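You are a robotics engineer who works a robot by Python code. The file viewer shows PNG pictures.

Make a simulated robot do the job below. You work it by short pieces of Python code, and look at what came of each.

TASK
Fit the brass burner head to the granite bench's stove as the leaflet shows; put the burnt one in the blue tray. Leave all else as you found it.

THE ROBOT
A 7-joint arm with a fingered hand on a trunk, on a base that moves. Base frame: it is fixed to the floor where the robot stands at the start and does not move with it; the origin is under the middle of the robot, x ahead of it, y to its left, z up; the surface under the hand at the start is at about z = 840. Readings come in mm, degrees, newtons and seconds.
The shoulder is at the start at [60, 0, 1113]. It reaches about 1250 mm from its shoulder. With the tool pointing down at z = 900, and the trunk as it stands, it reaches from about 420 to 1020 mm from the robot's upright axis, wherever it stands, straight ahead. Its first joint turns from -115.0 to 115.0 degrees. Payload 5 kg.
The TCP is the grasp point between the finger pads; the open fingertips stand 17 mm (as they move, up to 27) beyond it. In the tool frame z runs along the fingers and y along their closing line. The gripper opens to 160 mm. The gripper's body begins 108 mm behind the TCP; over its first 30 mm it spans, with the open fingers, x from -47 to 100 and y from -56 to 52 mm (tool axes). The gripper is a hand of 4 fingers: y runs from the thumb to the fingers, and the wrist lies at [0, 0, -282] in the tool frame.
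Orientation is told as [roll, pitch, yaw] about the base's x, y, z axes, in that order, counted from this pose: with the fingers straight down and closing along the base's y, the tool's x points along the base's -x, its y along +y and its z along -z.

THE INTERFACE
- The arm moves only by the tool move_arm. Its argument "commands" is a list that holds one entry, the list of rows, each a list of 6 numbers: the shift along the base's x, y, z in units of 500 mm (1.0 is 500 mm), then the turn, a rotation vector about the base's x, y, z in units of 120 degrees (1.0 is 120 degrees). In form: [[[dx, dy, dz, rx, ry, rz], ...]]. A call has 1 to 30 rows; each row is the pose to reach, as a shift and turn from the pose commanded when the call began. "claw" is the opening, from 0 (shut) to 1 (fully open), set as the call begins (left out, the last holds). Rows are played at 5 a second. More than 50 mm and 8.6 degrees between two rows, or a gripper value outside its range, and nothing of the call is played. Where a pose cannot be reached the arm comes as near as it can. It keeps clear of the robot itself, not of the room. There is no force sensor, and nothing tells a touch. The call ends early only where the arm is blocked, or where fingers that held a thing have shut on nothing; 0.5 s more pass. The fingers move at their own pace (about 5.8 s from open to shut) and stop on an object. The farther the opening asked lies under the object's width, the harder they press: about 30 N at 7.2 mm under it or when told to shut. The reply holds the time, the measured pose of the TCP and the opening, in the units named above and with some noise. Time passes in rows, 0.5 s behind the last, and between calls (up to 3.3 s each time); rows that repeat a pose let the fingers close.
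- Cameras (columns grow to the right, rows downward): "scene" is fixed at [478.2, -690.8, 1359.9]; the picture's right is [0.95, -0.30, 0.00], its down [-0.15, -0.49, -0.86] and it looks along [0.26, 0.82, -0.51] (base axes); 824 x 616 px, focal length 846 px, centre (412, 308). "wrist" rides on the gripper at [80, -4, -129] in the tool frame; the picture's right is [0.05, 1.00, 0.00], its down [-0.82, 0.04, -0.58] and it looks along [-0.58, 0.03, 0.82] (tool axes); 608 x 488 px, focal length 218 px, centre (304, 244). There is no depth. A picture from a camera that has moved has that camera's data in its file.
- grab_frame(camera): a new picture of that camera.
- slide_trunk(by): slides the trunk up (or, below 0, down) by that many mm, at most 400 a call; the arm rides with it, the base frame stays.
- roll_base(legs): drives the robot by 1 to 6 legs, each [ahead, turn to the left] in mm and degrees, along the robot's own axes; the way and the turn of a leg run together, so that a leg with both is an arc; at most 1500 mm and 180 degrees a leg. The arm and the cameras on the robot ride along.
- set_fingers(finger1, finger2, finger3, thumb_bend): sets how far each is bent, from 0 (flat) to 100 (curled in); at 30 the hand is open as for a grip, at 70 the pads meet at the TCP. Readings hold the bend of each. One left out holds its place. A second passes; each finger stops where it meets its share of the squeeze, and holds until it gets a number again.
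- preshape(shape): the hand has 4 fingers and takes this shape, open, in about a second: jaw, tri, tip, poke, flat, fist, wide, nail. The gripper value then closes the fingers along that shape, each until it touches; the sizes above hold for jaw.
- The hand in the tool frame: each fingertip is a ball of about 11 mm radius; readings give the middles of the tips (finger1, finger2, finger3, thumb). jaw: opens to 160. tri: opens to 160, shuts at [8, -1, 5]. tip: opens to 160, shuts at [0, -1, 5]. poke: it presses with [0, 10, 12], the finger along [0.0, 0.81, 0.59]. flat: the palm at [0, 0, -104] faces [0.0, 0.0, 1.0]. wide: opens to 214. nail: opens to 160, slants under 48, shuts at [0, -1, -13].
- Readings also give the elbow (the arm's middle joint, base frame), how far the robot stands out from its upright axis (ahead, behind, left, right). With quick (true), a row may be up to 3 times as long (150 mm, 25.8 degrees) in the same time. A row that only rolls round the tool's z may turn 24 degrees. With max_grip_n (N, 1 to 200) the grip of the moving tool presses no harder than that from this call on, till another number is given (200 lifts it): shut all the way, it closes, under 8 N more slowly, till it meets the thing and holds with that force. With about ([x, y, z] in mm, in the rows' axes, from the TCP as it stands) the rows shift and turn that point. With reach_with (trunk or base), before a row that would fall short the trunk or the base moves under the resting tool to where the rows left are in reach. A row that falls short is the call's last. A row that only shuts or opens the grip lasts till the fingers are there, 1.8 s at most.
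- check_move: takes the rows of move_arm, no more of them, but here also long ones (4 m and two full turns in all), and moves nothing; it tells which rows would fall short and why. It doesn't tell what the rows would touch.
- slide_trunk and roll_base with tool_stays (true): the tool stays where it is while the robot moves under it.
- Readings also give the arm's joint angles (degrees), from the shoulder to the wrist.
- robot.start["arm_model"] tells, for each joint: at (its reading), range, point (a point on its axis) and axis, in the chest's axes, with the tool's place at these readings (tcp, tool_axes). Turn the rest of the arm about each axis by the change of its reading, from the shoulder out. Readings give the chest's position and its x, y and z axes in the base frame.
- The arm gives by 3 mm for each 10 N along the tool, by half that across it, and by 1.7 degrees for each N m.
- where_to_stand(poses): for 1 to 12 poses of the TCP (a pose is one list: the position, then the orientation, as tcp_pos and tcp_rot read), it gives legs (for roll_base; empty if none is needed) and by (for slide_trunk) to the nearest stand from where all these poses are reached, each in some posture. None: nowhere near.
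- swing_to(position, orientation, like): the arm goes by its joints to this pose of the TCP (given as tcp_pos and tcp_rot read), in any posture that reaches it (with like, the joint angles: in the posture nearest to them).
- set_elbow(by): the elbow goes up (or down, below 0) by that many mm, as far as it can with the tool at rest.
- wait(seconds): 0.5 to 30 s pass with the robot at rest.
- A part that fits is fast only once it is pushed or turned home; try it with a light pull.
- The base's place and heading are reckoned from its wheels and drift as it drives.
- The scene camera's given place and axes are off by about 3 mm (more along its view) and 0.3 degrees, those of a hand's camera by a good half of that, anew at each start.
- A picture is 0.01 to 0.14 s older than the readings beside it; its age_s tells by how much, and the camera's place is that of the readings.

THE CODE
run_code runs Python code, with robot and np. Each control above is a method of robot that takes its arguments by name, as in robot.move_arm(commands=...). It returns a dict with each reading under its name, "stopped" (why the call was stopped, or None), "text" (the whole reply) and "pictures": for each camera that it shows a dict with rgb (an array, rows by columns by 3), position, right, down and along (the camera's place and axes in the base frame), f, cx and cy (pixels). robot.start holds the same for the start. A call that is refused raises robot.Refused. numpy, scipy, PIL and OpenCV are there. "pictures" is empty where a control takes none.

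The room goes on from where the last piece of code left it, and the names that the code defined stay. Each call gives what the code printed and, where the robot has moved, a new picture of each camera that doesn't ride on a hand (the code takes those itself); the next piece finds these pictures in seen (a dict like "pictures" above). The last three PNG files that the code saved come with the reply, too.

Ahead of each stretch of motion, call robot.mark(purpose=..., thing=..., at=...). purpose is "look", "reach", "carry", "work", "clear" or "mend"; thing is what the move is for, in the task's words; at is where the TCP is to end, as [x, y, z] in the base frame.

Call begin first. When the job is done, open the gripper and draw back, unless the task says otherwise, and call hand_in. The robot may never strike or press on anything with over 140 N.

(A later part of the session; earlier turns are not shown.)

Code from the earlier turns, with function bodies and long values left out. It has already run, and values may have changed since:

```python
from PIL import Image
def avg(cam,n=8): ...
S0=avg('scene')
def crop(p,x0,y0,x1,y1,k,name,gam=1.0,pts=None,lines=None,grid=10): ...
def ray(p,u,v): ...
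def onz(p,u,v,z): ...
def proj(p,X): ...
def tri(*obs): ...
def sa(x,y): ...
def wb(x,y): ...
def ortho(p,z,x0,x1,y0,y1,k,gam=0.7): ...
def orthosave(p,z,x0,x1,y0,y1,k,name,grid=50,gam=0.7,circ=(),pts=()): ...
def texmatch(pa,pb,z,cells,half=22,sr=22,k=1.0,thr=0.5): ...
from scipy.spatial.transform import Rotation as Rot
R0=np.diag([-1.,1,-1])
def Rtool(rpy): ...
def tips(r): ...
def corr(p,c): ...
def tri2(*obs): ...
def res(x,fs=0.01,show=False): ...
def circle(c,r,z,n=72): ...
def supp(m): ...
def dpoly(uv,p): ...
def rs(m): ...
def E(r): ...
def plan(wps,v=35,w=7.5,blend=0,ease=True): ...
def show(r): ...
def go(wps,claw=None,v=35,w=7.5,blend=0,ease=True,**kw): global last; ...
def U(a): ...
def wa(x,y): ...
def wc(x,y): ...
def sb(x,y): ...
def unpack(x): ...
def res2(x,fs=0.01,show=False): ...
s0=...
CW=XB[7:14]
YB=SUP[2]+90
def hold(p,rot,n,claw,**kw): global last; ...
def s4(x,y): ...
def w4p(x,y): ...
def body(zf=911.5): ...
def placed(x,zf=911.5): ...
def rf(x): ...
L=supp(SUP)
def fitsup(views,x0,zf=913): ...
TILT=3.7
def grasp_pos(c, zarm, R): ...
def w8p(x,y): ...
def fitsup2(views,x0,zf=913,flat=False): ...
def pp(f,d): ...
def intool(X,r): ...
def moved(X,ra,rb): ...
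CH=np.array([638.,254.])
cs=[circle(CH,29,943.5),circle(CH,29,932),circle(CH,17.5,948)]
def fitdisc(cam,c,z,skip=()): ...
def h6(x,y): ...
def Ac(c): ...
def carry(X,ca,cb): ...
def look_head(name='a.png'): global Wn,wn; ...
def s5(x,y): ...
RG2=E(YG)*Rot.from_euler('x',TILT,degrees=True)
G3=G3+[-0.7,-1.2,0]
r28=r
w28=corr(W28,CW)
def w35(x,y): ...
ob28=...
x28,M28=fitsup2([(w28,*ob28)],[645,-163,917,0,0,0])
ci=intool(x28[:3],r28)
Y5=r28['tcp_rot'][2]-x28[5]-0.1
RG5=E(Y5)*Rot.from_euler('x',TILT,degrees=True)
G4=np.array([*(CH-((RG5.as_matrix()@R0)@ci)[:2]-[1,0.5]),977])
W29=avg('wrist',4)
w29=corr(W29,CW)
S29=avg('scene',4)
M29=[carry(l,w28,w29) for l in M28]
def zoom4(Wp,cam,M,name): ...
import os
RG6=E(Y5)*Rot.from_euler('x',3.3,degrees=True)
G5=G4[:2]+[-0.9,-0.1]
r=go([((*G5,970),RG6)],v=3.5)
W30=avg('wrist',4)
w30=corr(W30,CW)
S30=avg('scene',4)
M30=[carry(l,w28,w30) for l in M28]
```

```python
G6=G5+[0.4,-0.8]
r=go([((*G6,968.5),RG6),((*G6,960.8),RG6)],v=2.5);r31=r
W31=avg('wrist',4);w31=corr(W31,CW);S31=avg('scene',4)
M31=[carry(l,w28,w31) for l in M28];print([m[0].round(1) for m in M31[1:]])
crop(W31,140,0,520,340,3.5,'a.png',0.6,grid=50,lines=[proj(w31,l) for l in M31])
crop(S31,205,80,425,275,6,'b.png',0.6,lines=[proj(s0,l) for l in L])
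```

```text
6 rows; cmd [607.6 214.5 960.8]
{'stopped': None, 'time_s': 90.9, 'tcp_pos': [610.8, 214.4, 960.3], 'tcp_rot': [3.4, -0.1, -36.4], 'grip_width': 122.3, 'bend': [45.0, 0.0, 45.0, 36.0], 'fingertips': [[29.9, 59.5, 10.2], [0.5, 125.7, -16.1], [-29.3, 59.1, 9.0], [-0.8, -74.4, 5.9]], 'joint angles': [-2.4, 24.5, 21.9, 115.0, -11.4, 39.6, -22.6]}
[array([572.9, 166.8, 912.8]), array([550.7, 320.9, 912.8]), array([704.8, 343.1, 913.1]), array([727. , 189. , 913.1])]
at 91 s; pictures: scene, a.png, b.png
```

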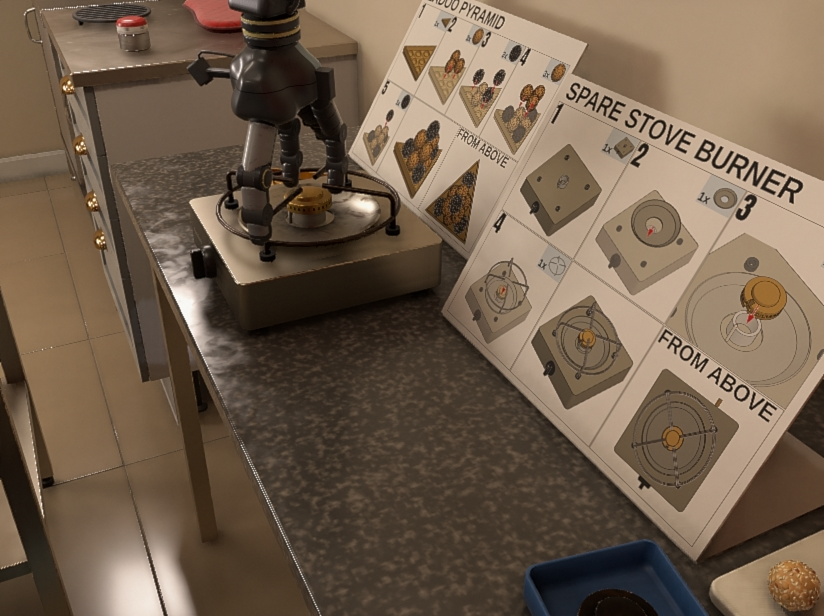

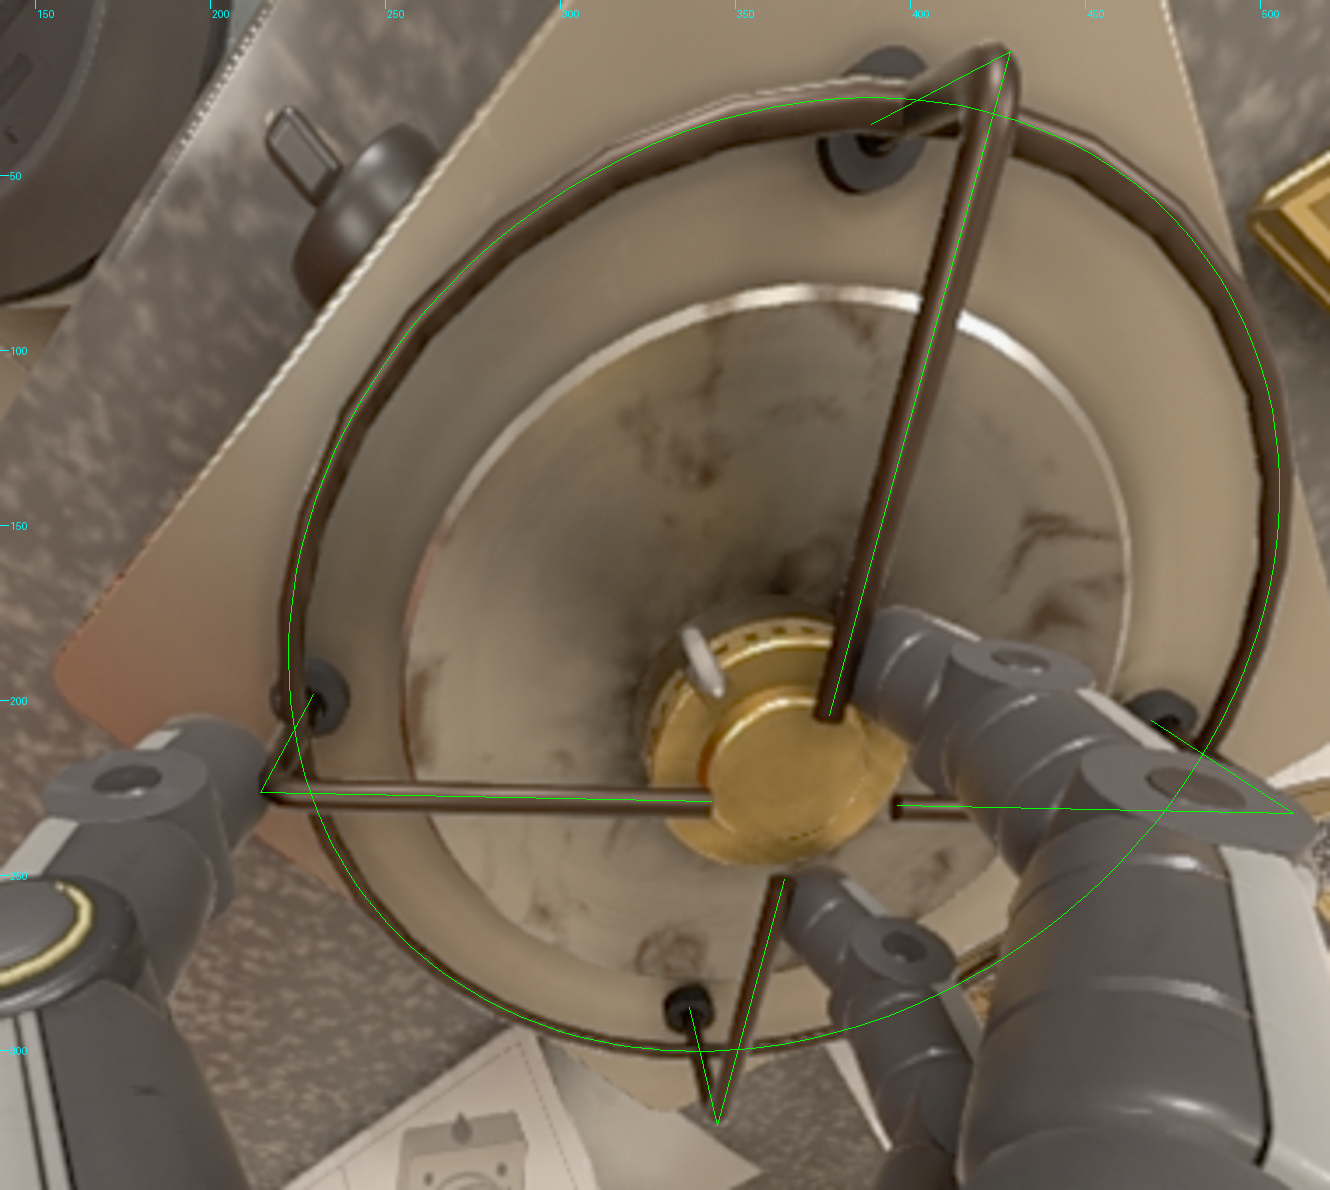

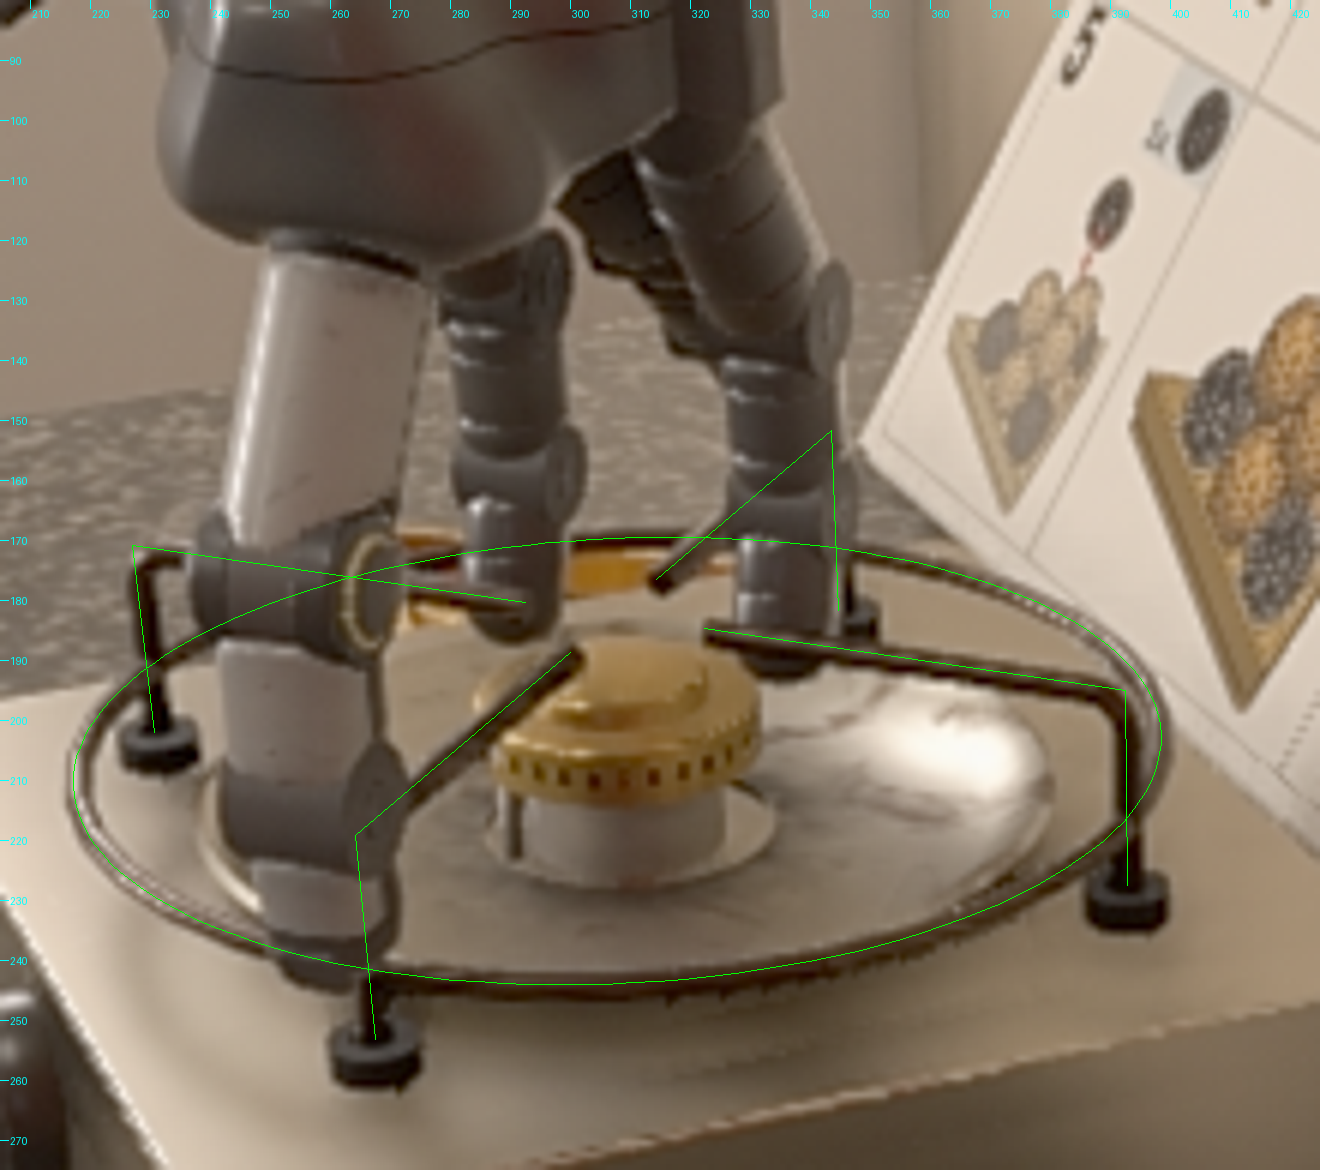

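```python
END=(570,130,1120)
robot.mark(purpose='clear',thing='pan support',at=list(END))
r=go([((G6[0]+0.7,G6[1],960.6),RG6)],ease=False,max_grip_n=8)
r=robot.set_fingers(finger1=39,finger3=39,thumb_bend=28);show(r)
assert r['fingertips'][3][1]<-82 and r['fingertips'][0][1]>67
r=go([((*G6,1030),RG6),(END,YB)],v=28,blend=0.8)
WE=avg('wrist',4);wE=corr(WE,CW);SE=avg('scene',6)
crop(SE,180,130,460,340,5,'a.png',0.65,grid=0)
crop(SE,205,80,425,275,6,'b.png',0.6,lines=[proj(s0,l) for l in L+cs])
crop(WE,0,0,608,488,2.2,'c.png',0.7,grid=0)
```

```text
1 rows; cmd [608.3 214.5 960.6]
{'stopped': None, 'time_s': 91.5, 'tcp_pos': [611.0, 214.7, 960.2], 'tcp_rot': [3.5, -0.2, -36.5], 'grip_width': 122.7, 'bend': [45.0, 0.0, 45.0, 36.0], 'fingertips': [[30.1, 59.1, 9.3], [0.5, 125.7, -16.1], [-29.3, 59.1, 9.0], [-0.8, -74.4, 5.9]], 'joint angles': [-2.4, 24.5, 21.9, 115.0, -11.4, 39.6, -22.6]}
{'stopped': None, 'time_s': 92.8, 'tcp_pos': [610.6, 214.0, 960.3], 'tcp_rot': [3.5, -0.1, -36.4], 'grip_width': 135.2, 'bend': [40.0, 0.0, 40.0, 32.0], 'fingertips': [[30.5, 70.1, 9.2], [0.5, 125.7, -16.1], [-30.2, 70.6, 9.2], [-0.3, -76.7, 9.6]], 'joint angles': [-2.3, 24.5, 21.9, 115.1, -11.4, 39.5, -22.7]}
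Traceback (most recent call last):
  File "code50", line 6, in <module>
    assert r['fingertips'][3][1]<-82 and r['fingertips'][0][1]>67
           ^^^^^^^^^^^^^^^^^^^^^^^^^^^^^^^^^^^^^^^^^^^^^^^^^^^^^^
AssertionError
at 93 s; pictures: scene
```

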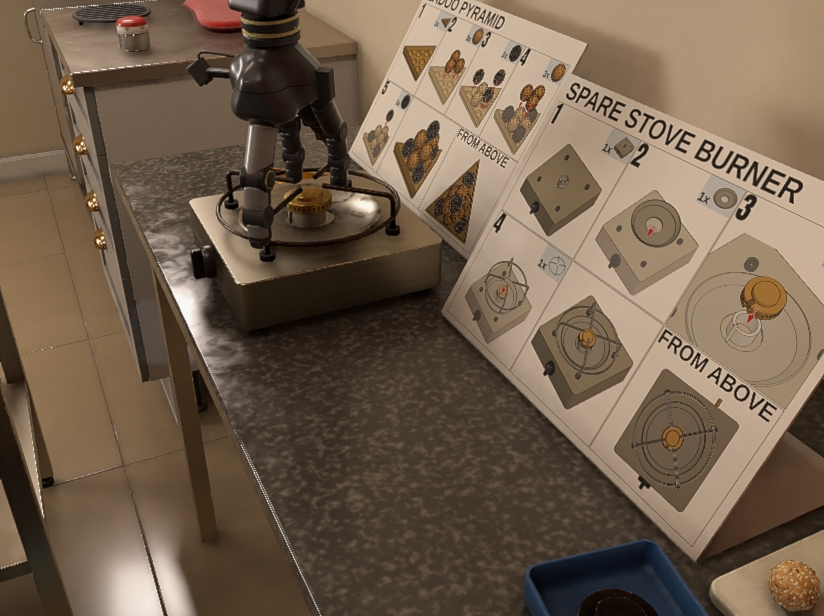

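```python
r=robot.set_fingers(finger1=34,finger3=34,thumb_bend=26);show(r)
Wt=avg('wrist',2);crop(Wt,140,0,520,340,3,'a.png',0.6,grid=0)
```

```text
{'stopped': None, 'time_s': 94.1, 'tcp_pos': [610.8, 214.3, 960.1], 'tcp_rot': [3.6, 0.0, -36.5], 'grip_width': 165.4, 'bend': [34.0, 0.0, 34.0, 22.0], 'fingertips': [[29.4, 82.1, 7.0], [0.5, 125.7, -16.1], [-30.4, 81.8, 7.0], [-0.8, -95.0, 3.2]], 'joint angles': [-2.3, 24.5, 22.0, 115.1, -11.3, 39.4, -22.7]}
at 94 s; pictures: scene, a.png
```

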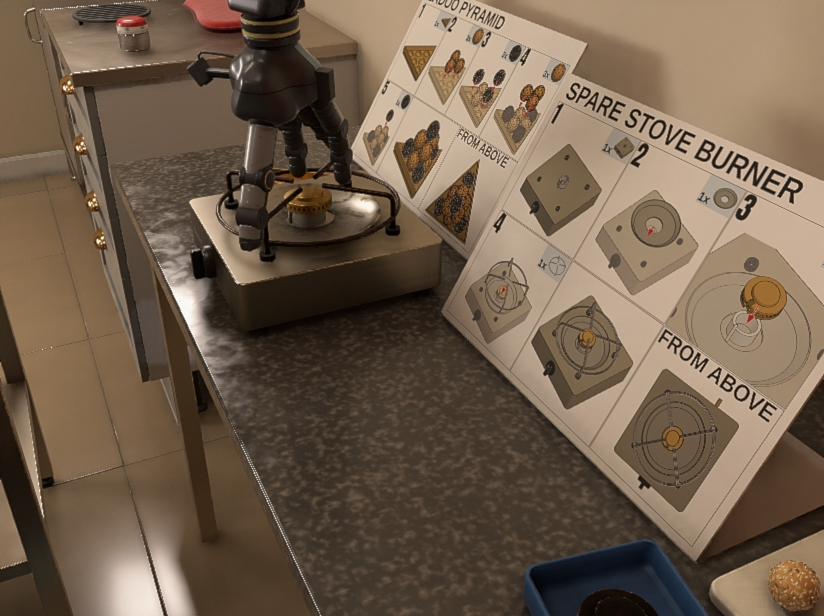

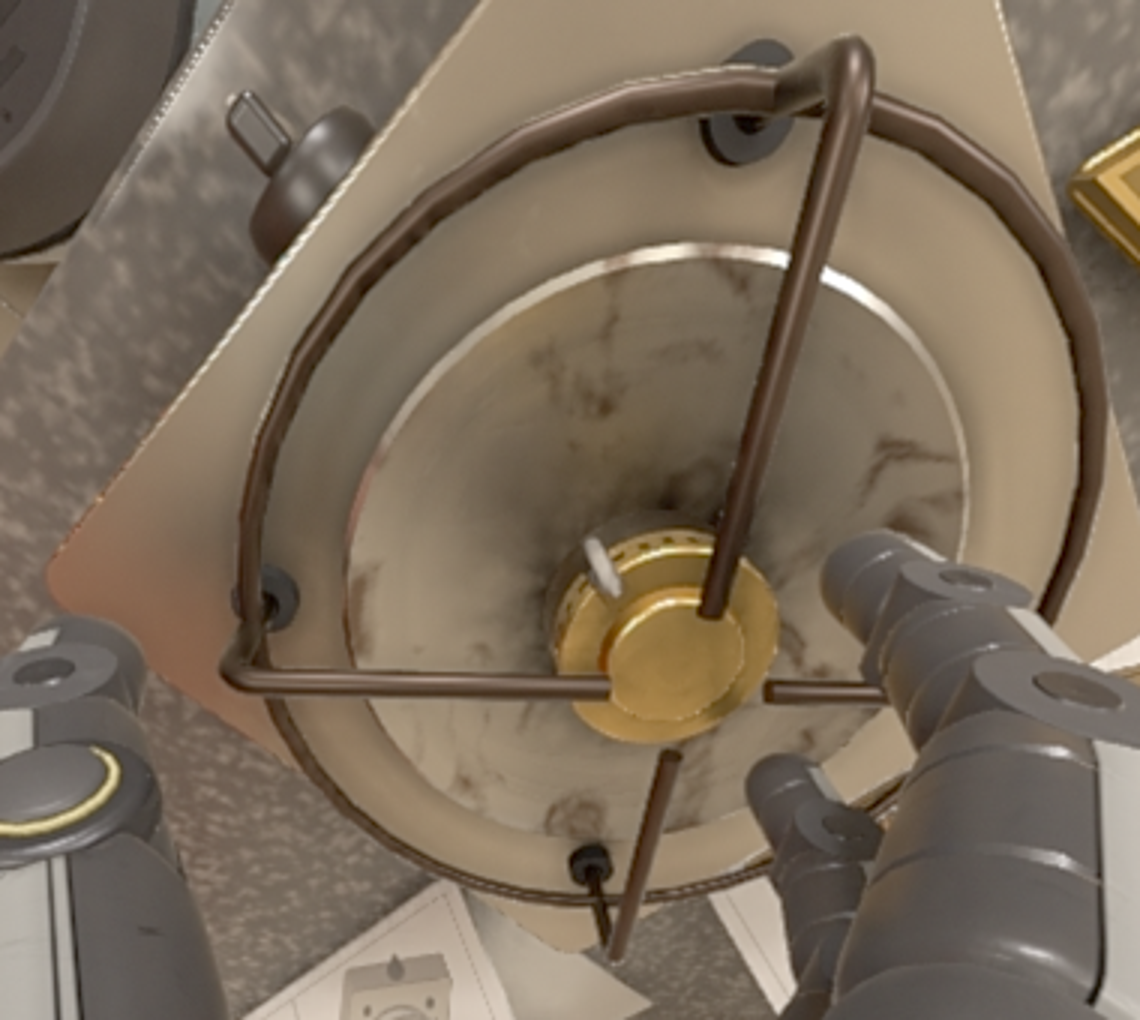

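```python
r=go([((*G6,1010),RG6)],v=25,ease=False)
r=go([((*G6,1035),RG6),(END,YB)],claw=1.0,v=30,blend=0.8,max_grip_n=30)
WE=avg('wrist',4);wE=corr(WE,CW);SE=avg('scene',6)
Image.fromarray(np.hstack([S0['rgb'],SE['rgb']]).astype(np.uint8)).save('a.png')
crop(SE,205,130,425,275,6,'b.png',0.6,lines=[proj(s0,l) for l in L+cs[:2]])
crop(WE,0,0,608,488,2.2,'c.png',0.7,grid=0)
```

```text
2 rows; cmd [ 607.6  214.5 1010. ]
{'stopped': None, 'time_s': 95.1, 'tcp_pos': [611.1, 213.5, 1009.0], 'tcp_rot': [3.6, -0.2, -36.3], 'grip_width': 167.9, 'bend': [34.0, 0.0, 34.0, 22.0], 'fingertips': [[29.4, 82.1, 7.0], [0.5, 125.7, -16.1], [-30.4, 81.8, 7.0], [-0.5, -98.5, 2.1]], 'joint angles': [-0.7, 20.7, 23.3, 113.1, -9.0, 44.8, -24.9]}
8 rows; cmd [ 570.  130. 1120.]
{'stopped': None, 'time_s': 97.1, 'tcp_pos': [573.3, 131.6, 1119.1], 'tcp_rot': [0.2, 0.1, -36.3], 'grip_width': 159.8, 'bend': [30.0, 30.0, 30.0, 26.0], 'fingertips': [[29.8, 89.8, 6.3], [-0.3, 90.9, 6.1], [-30.8, 91.0, 6.1], [0.5, -92.5, 3.8]], 'joint angles': [6.5, 8.6, 22.7, 113.1, -3.7, 59.0, -35.8]}
at 97 s; pictures: scene, a.png, b.png, c.png
```

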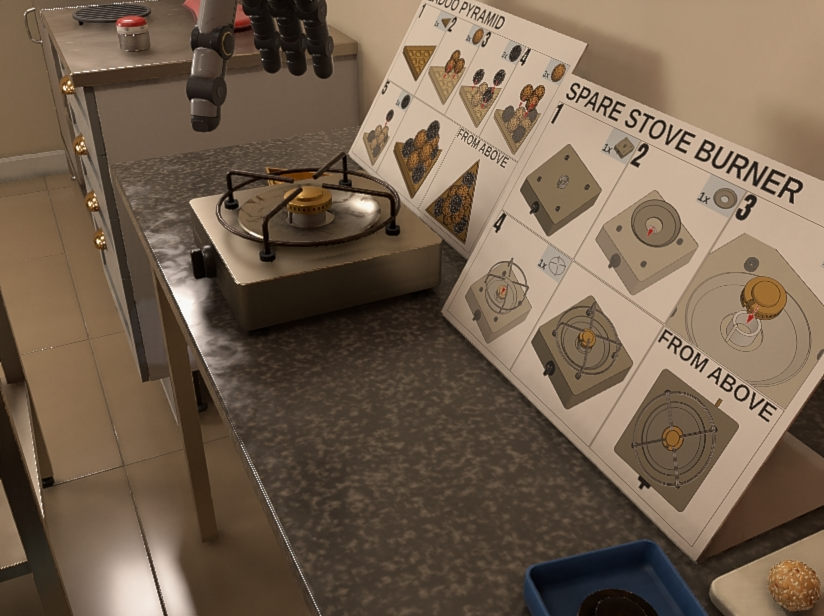

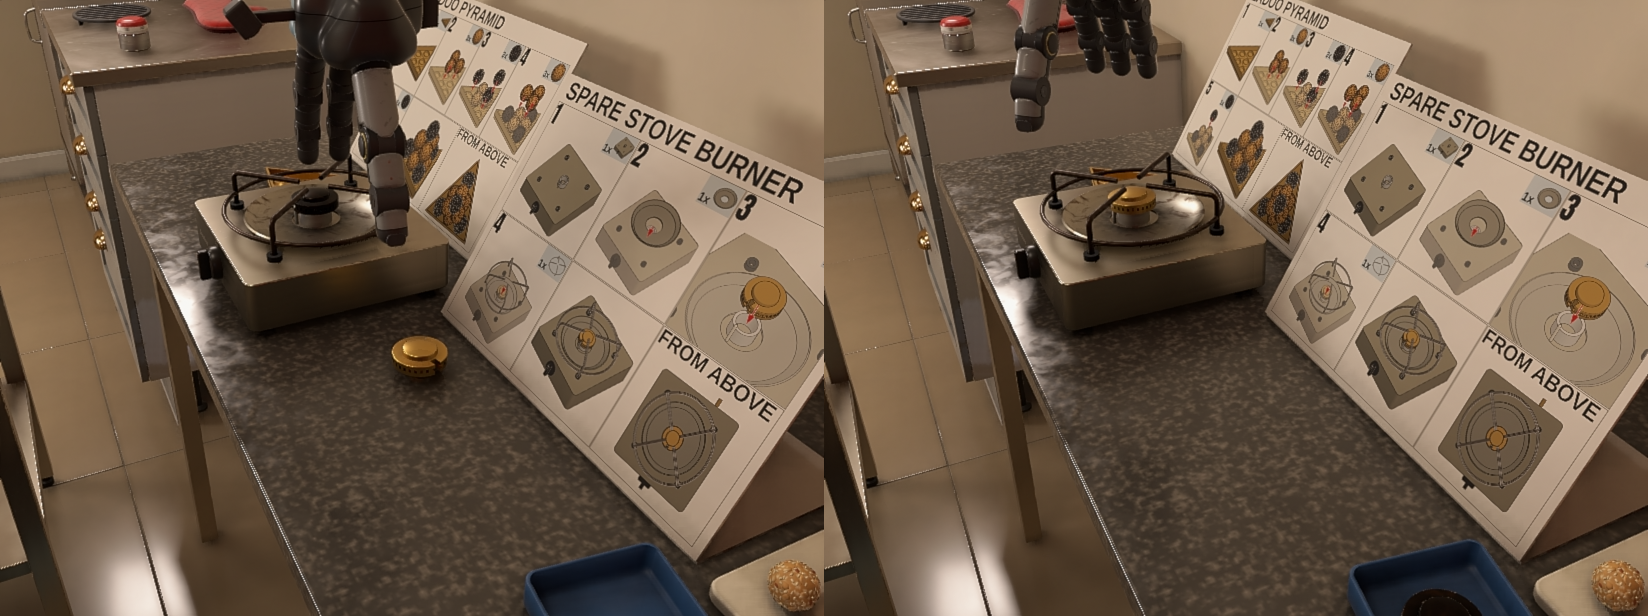

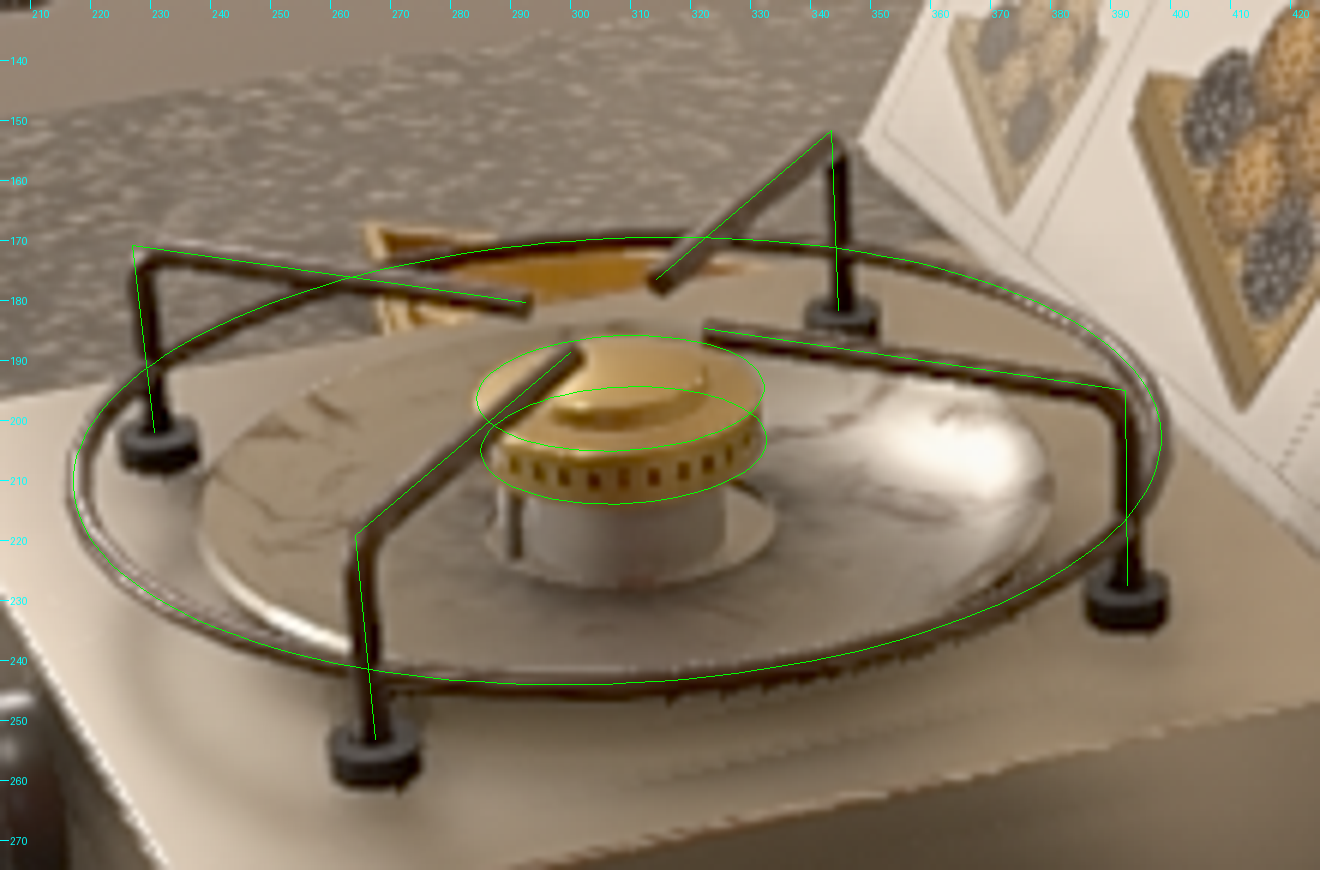

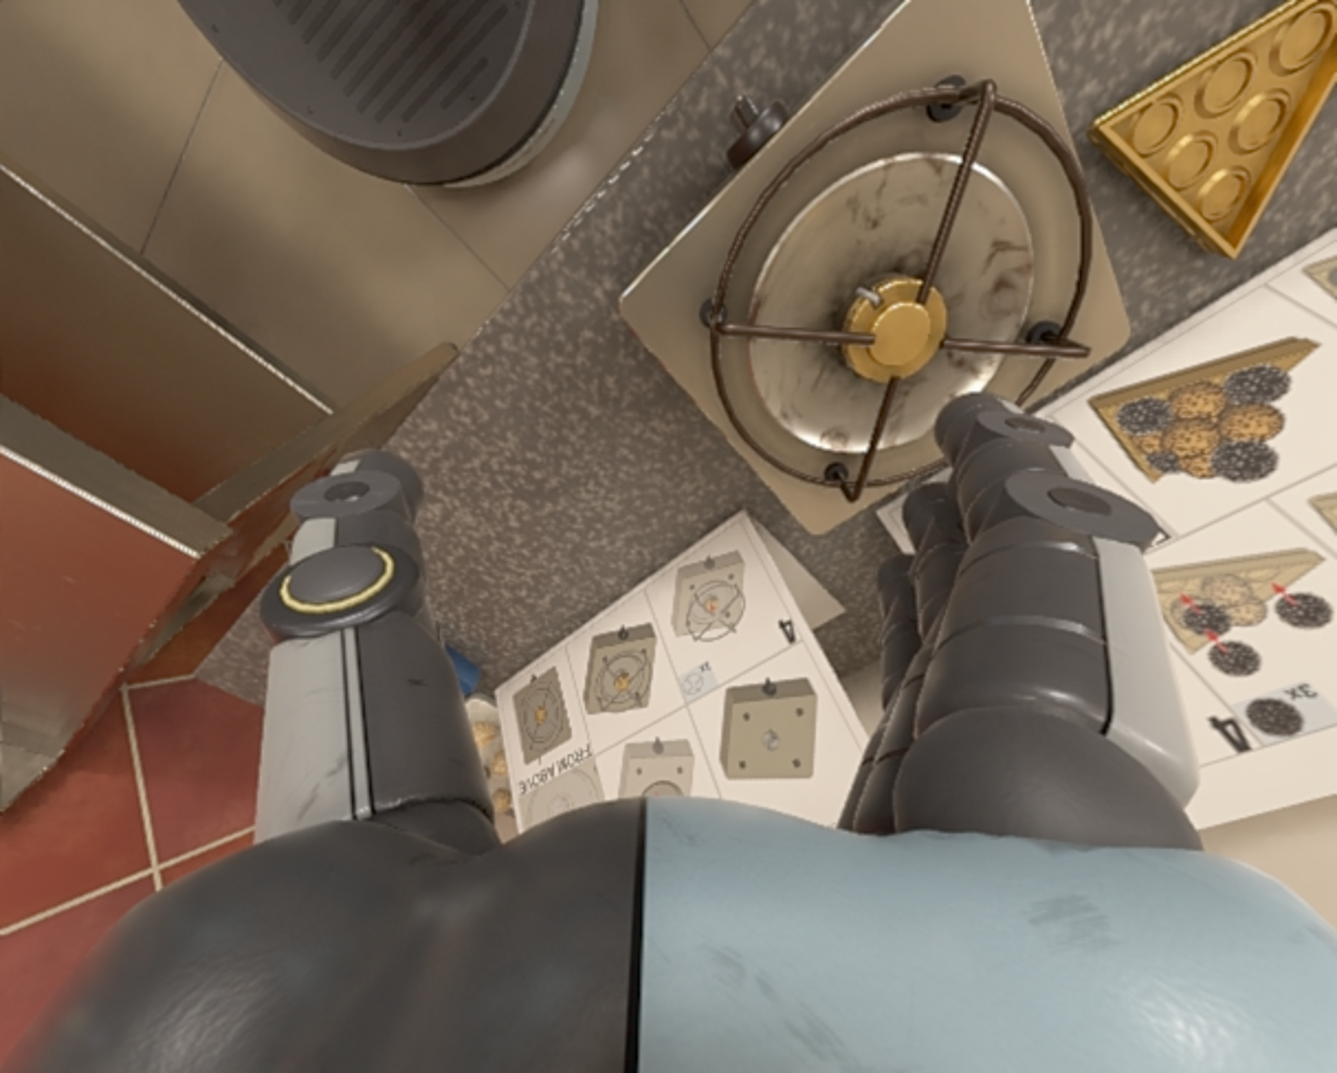

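Request:
hand_in()

```text
Handed in.
```

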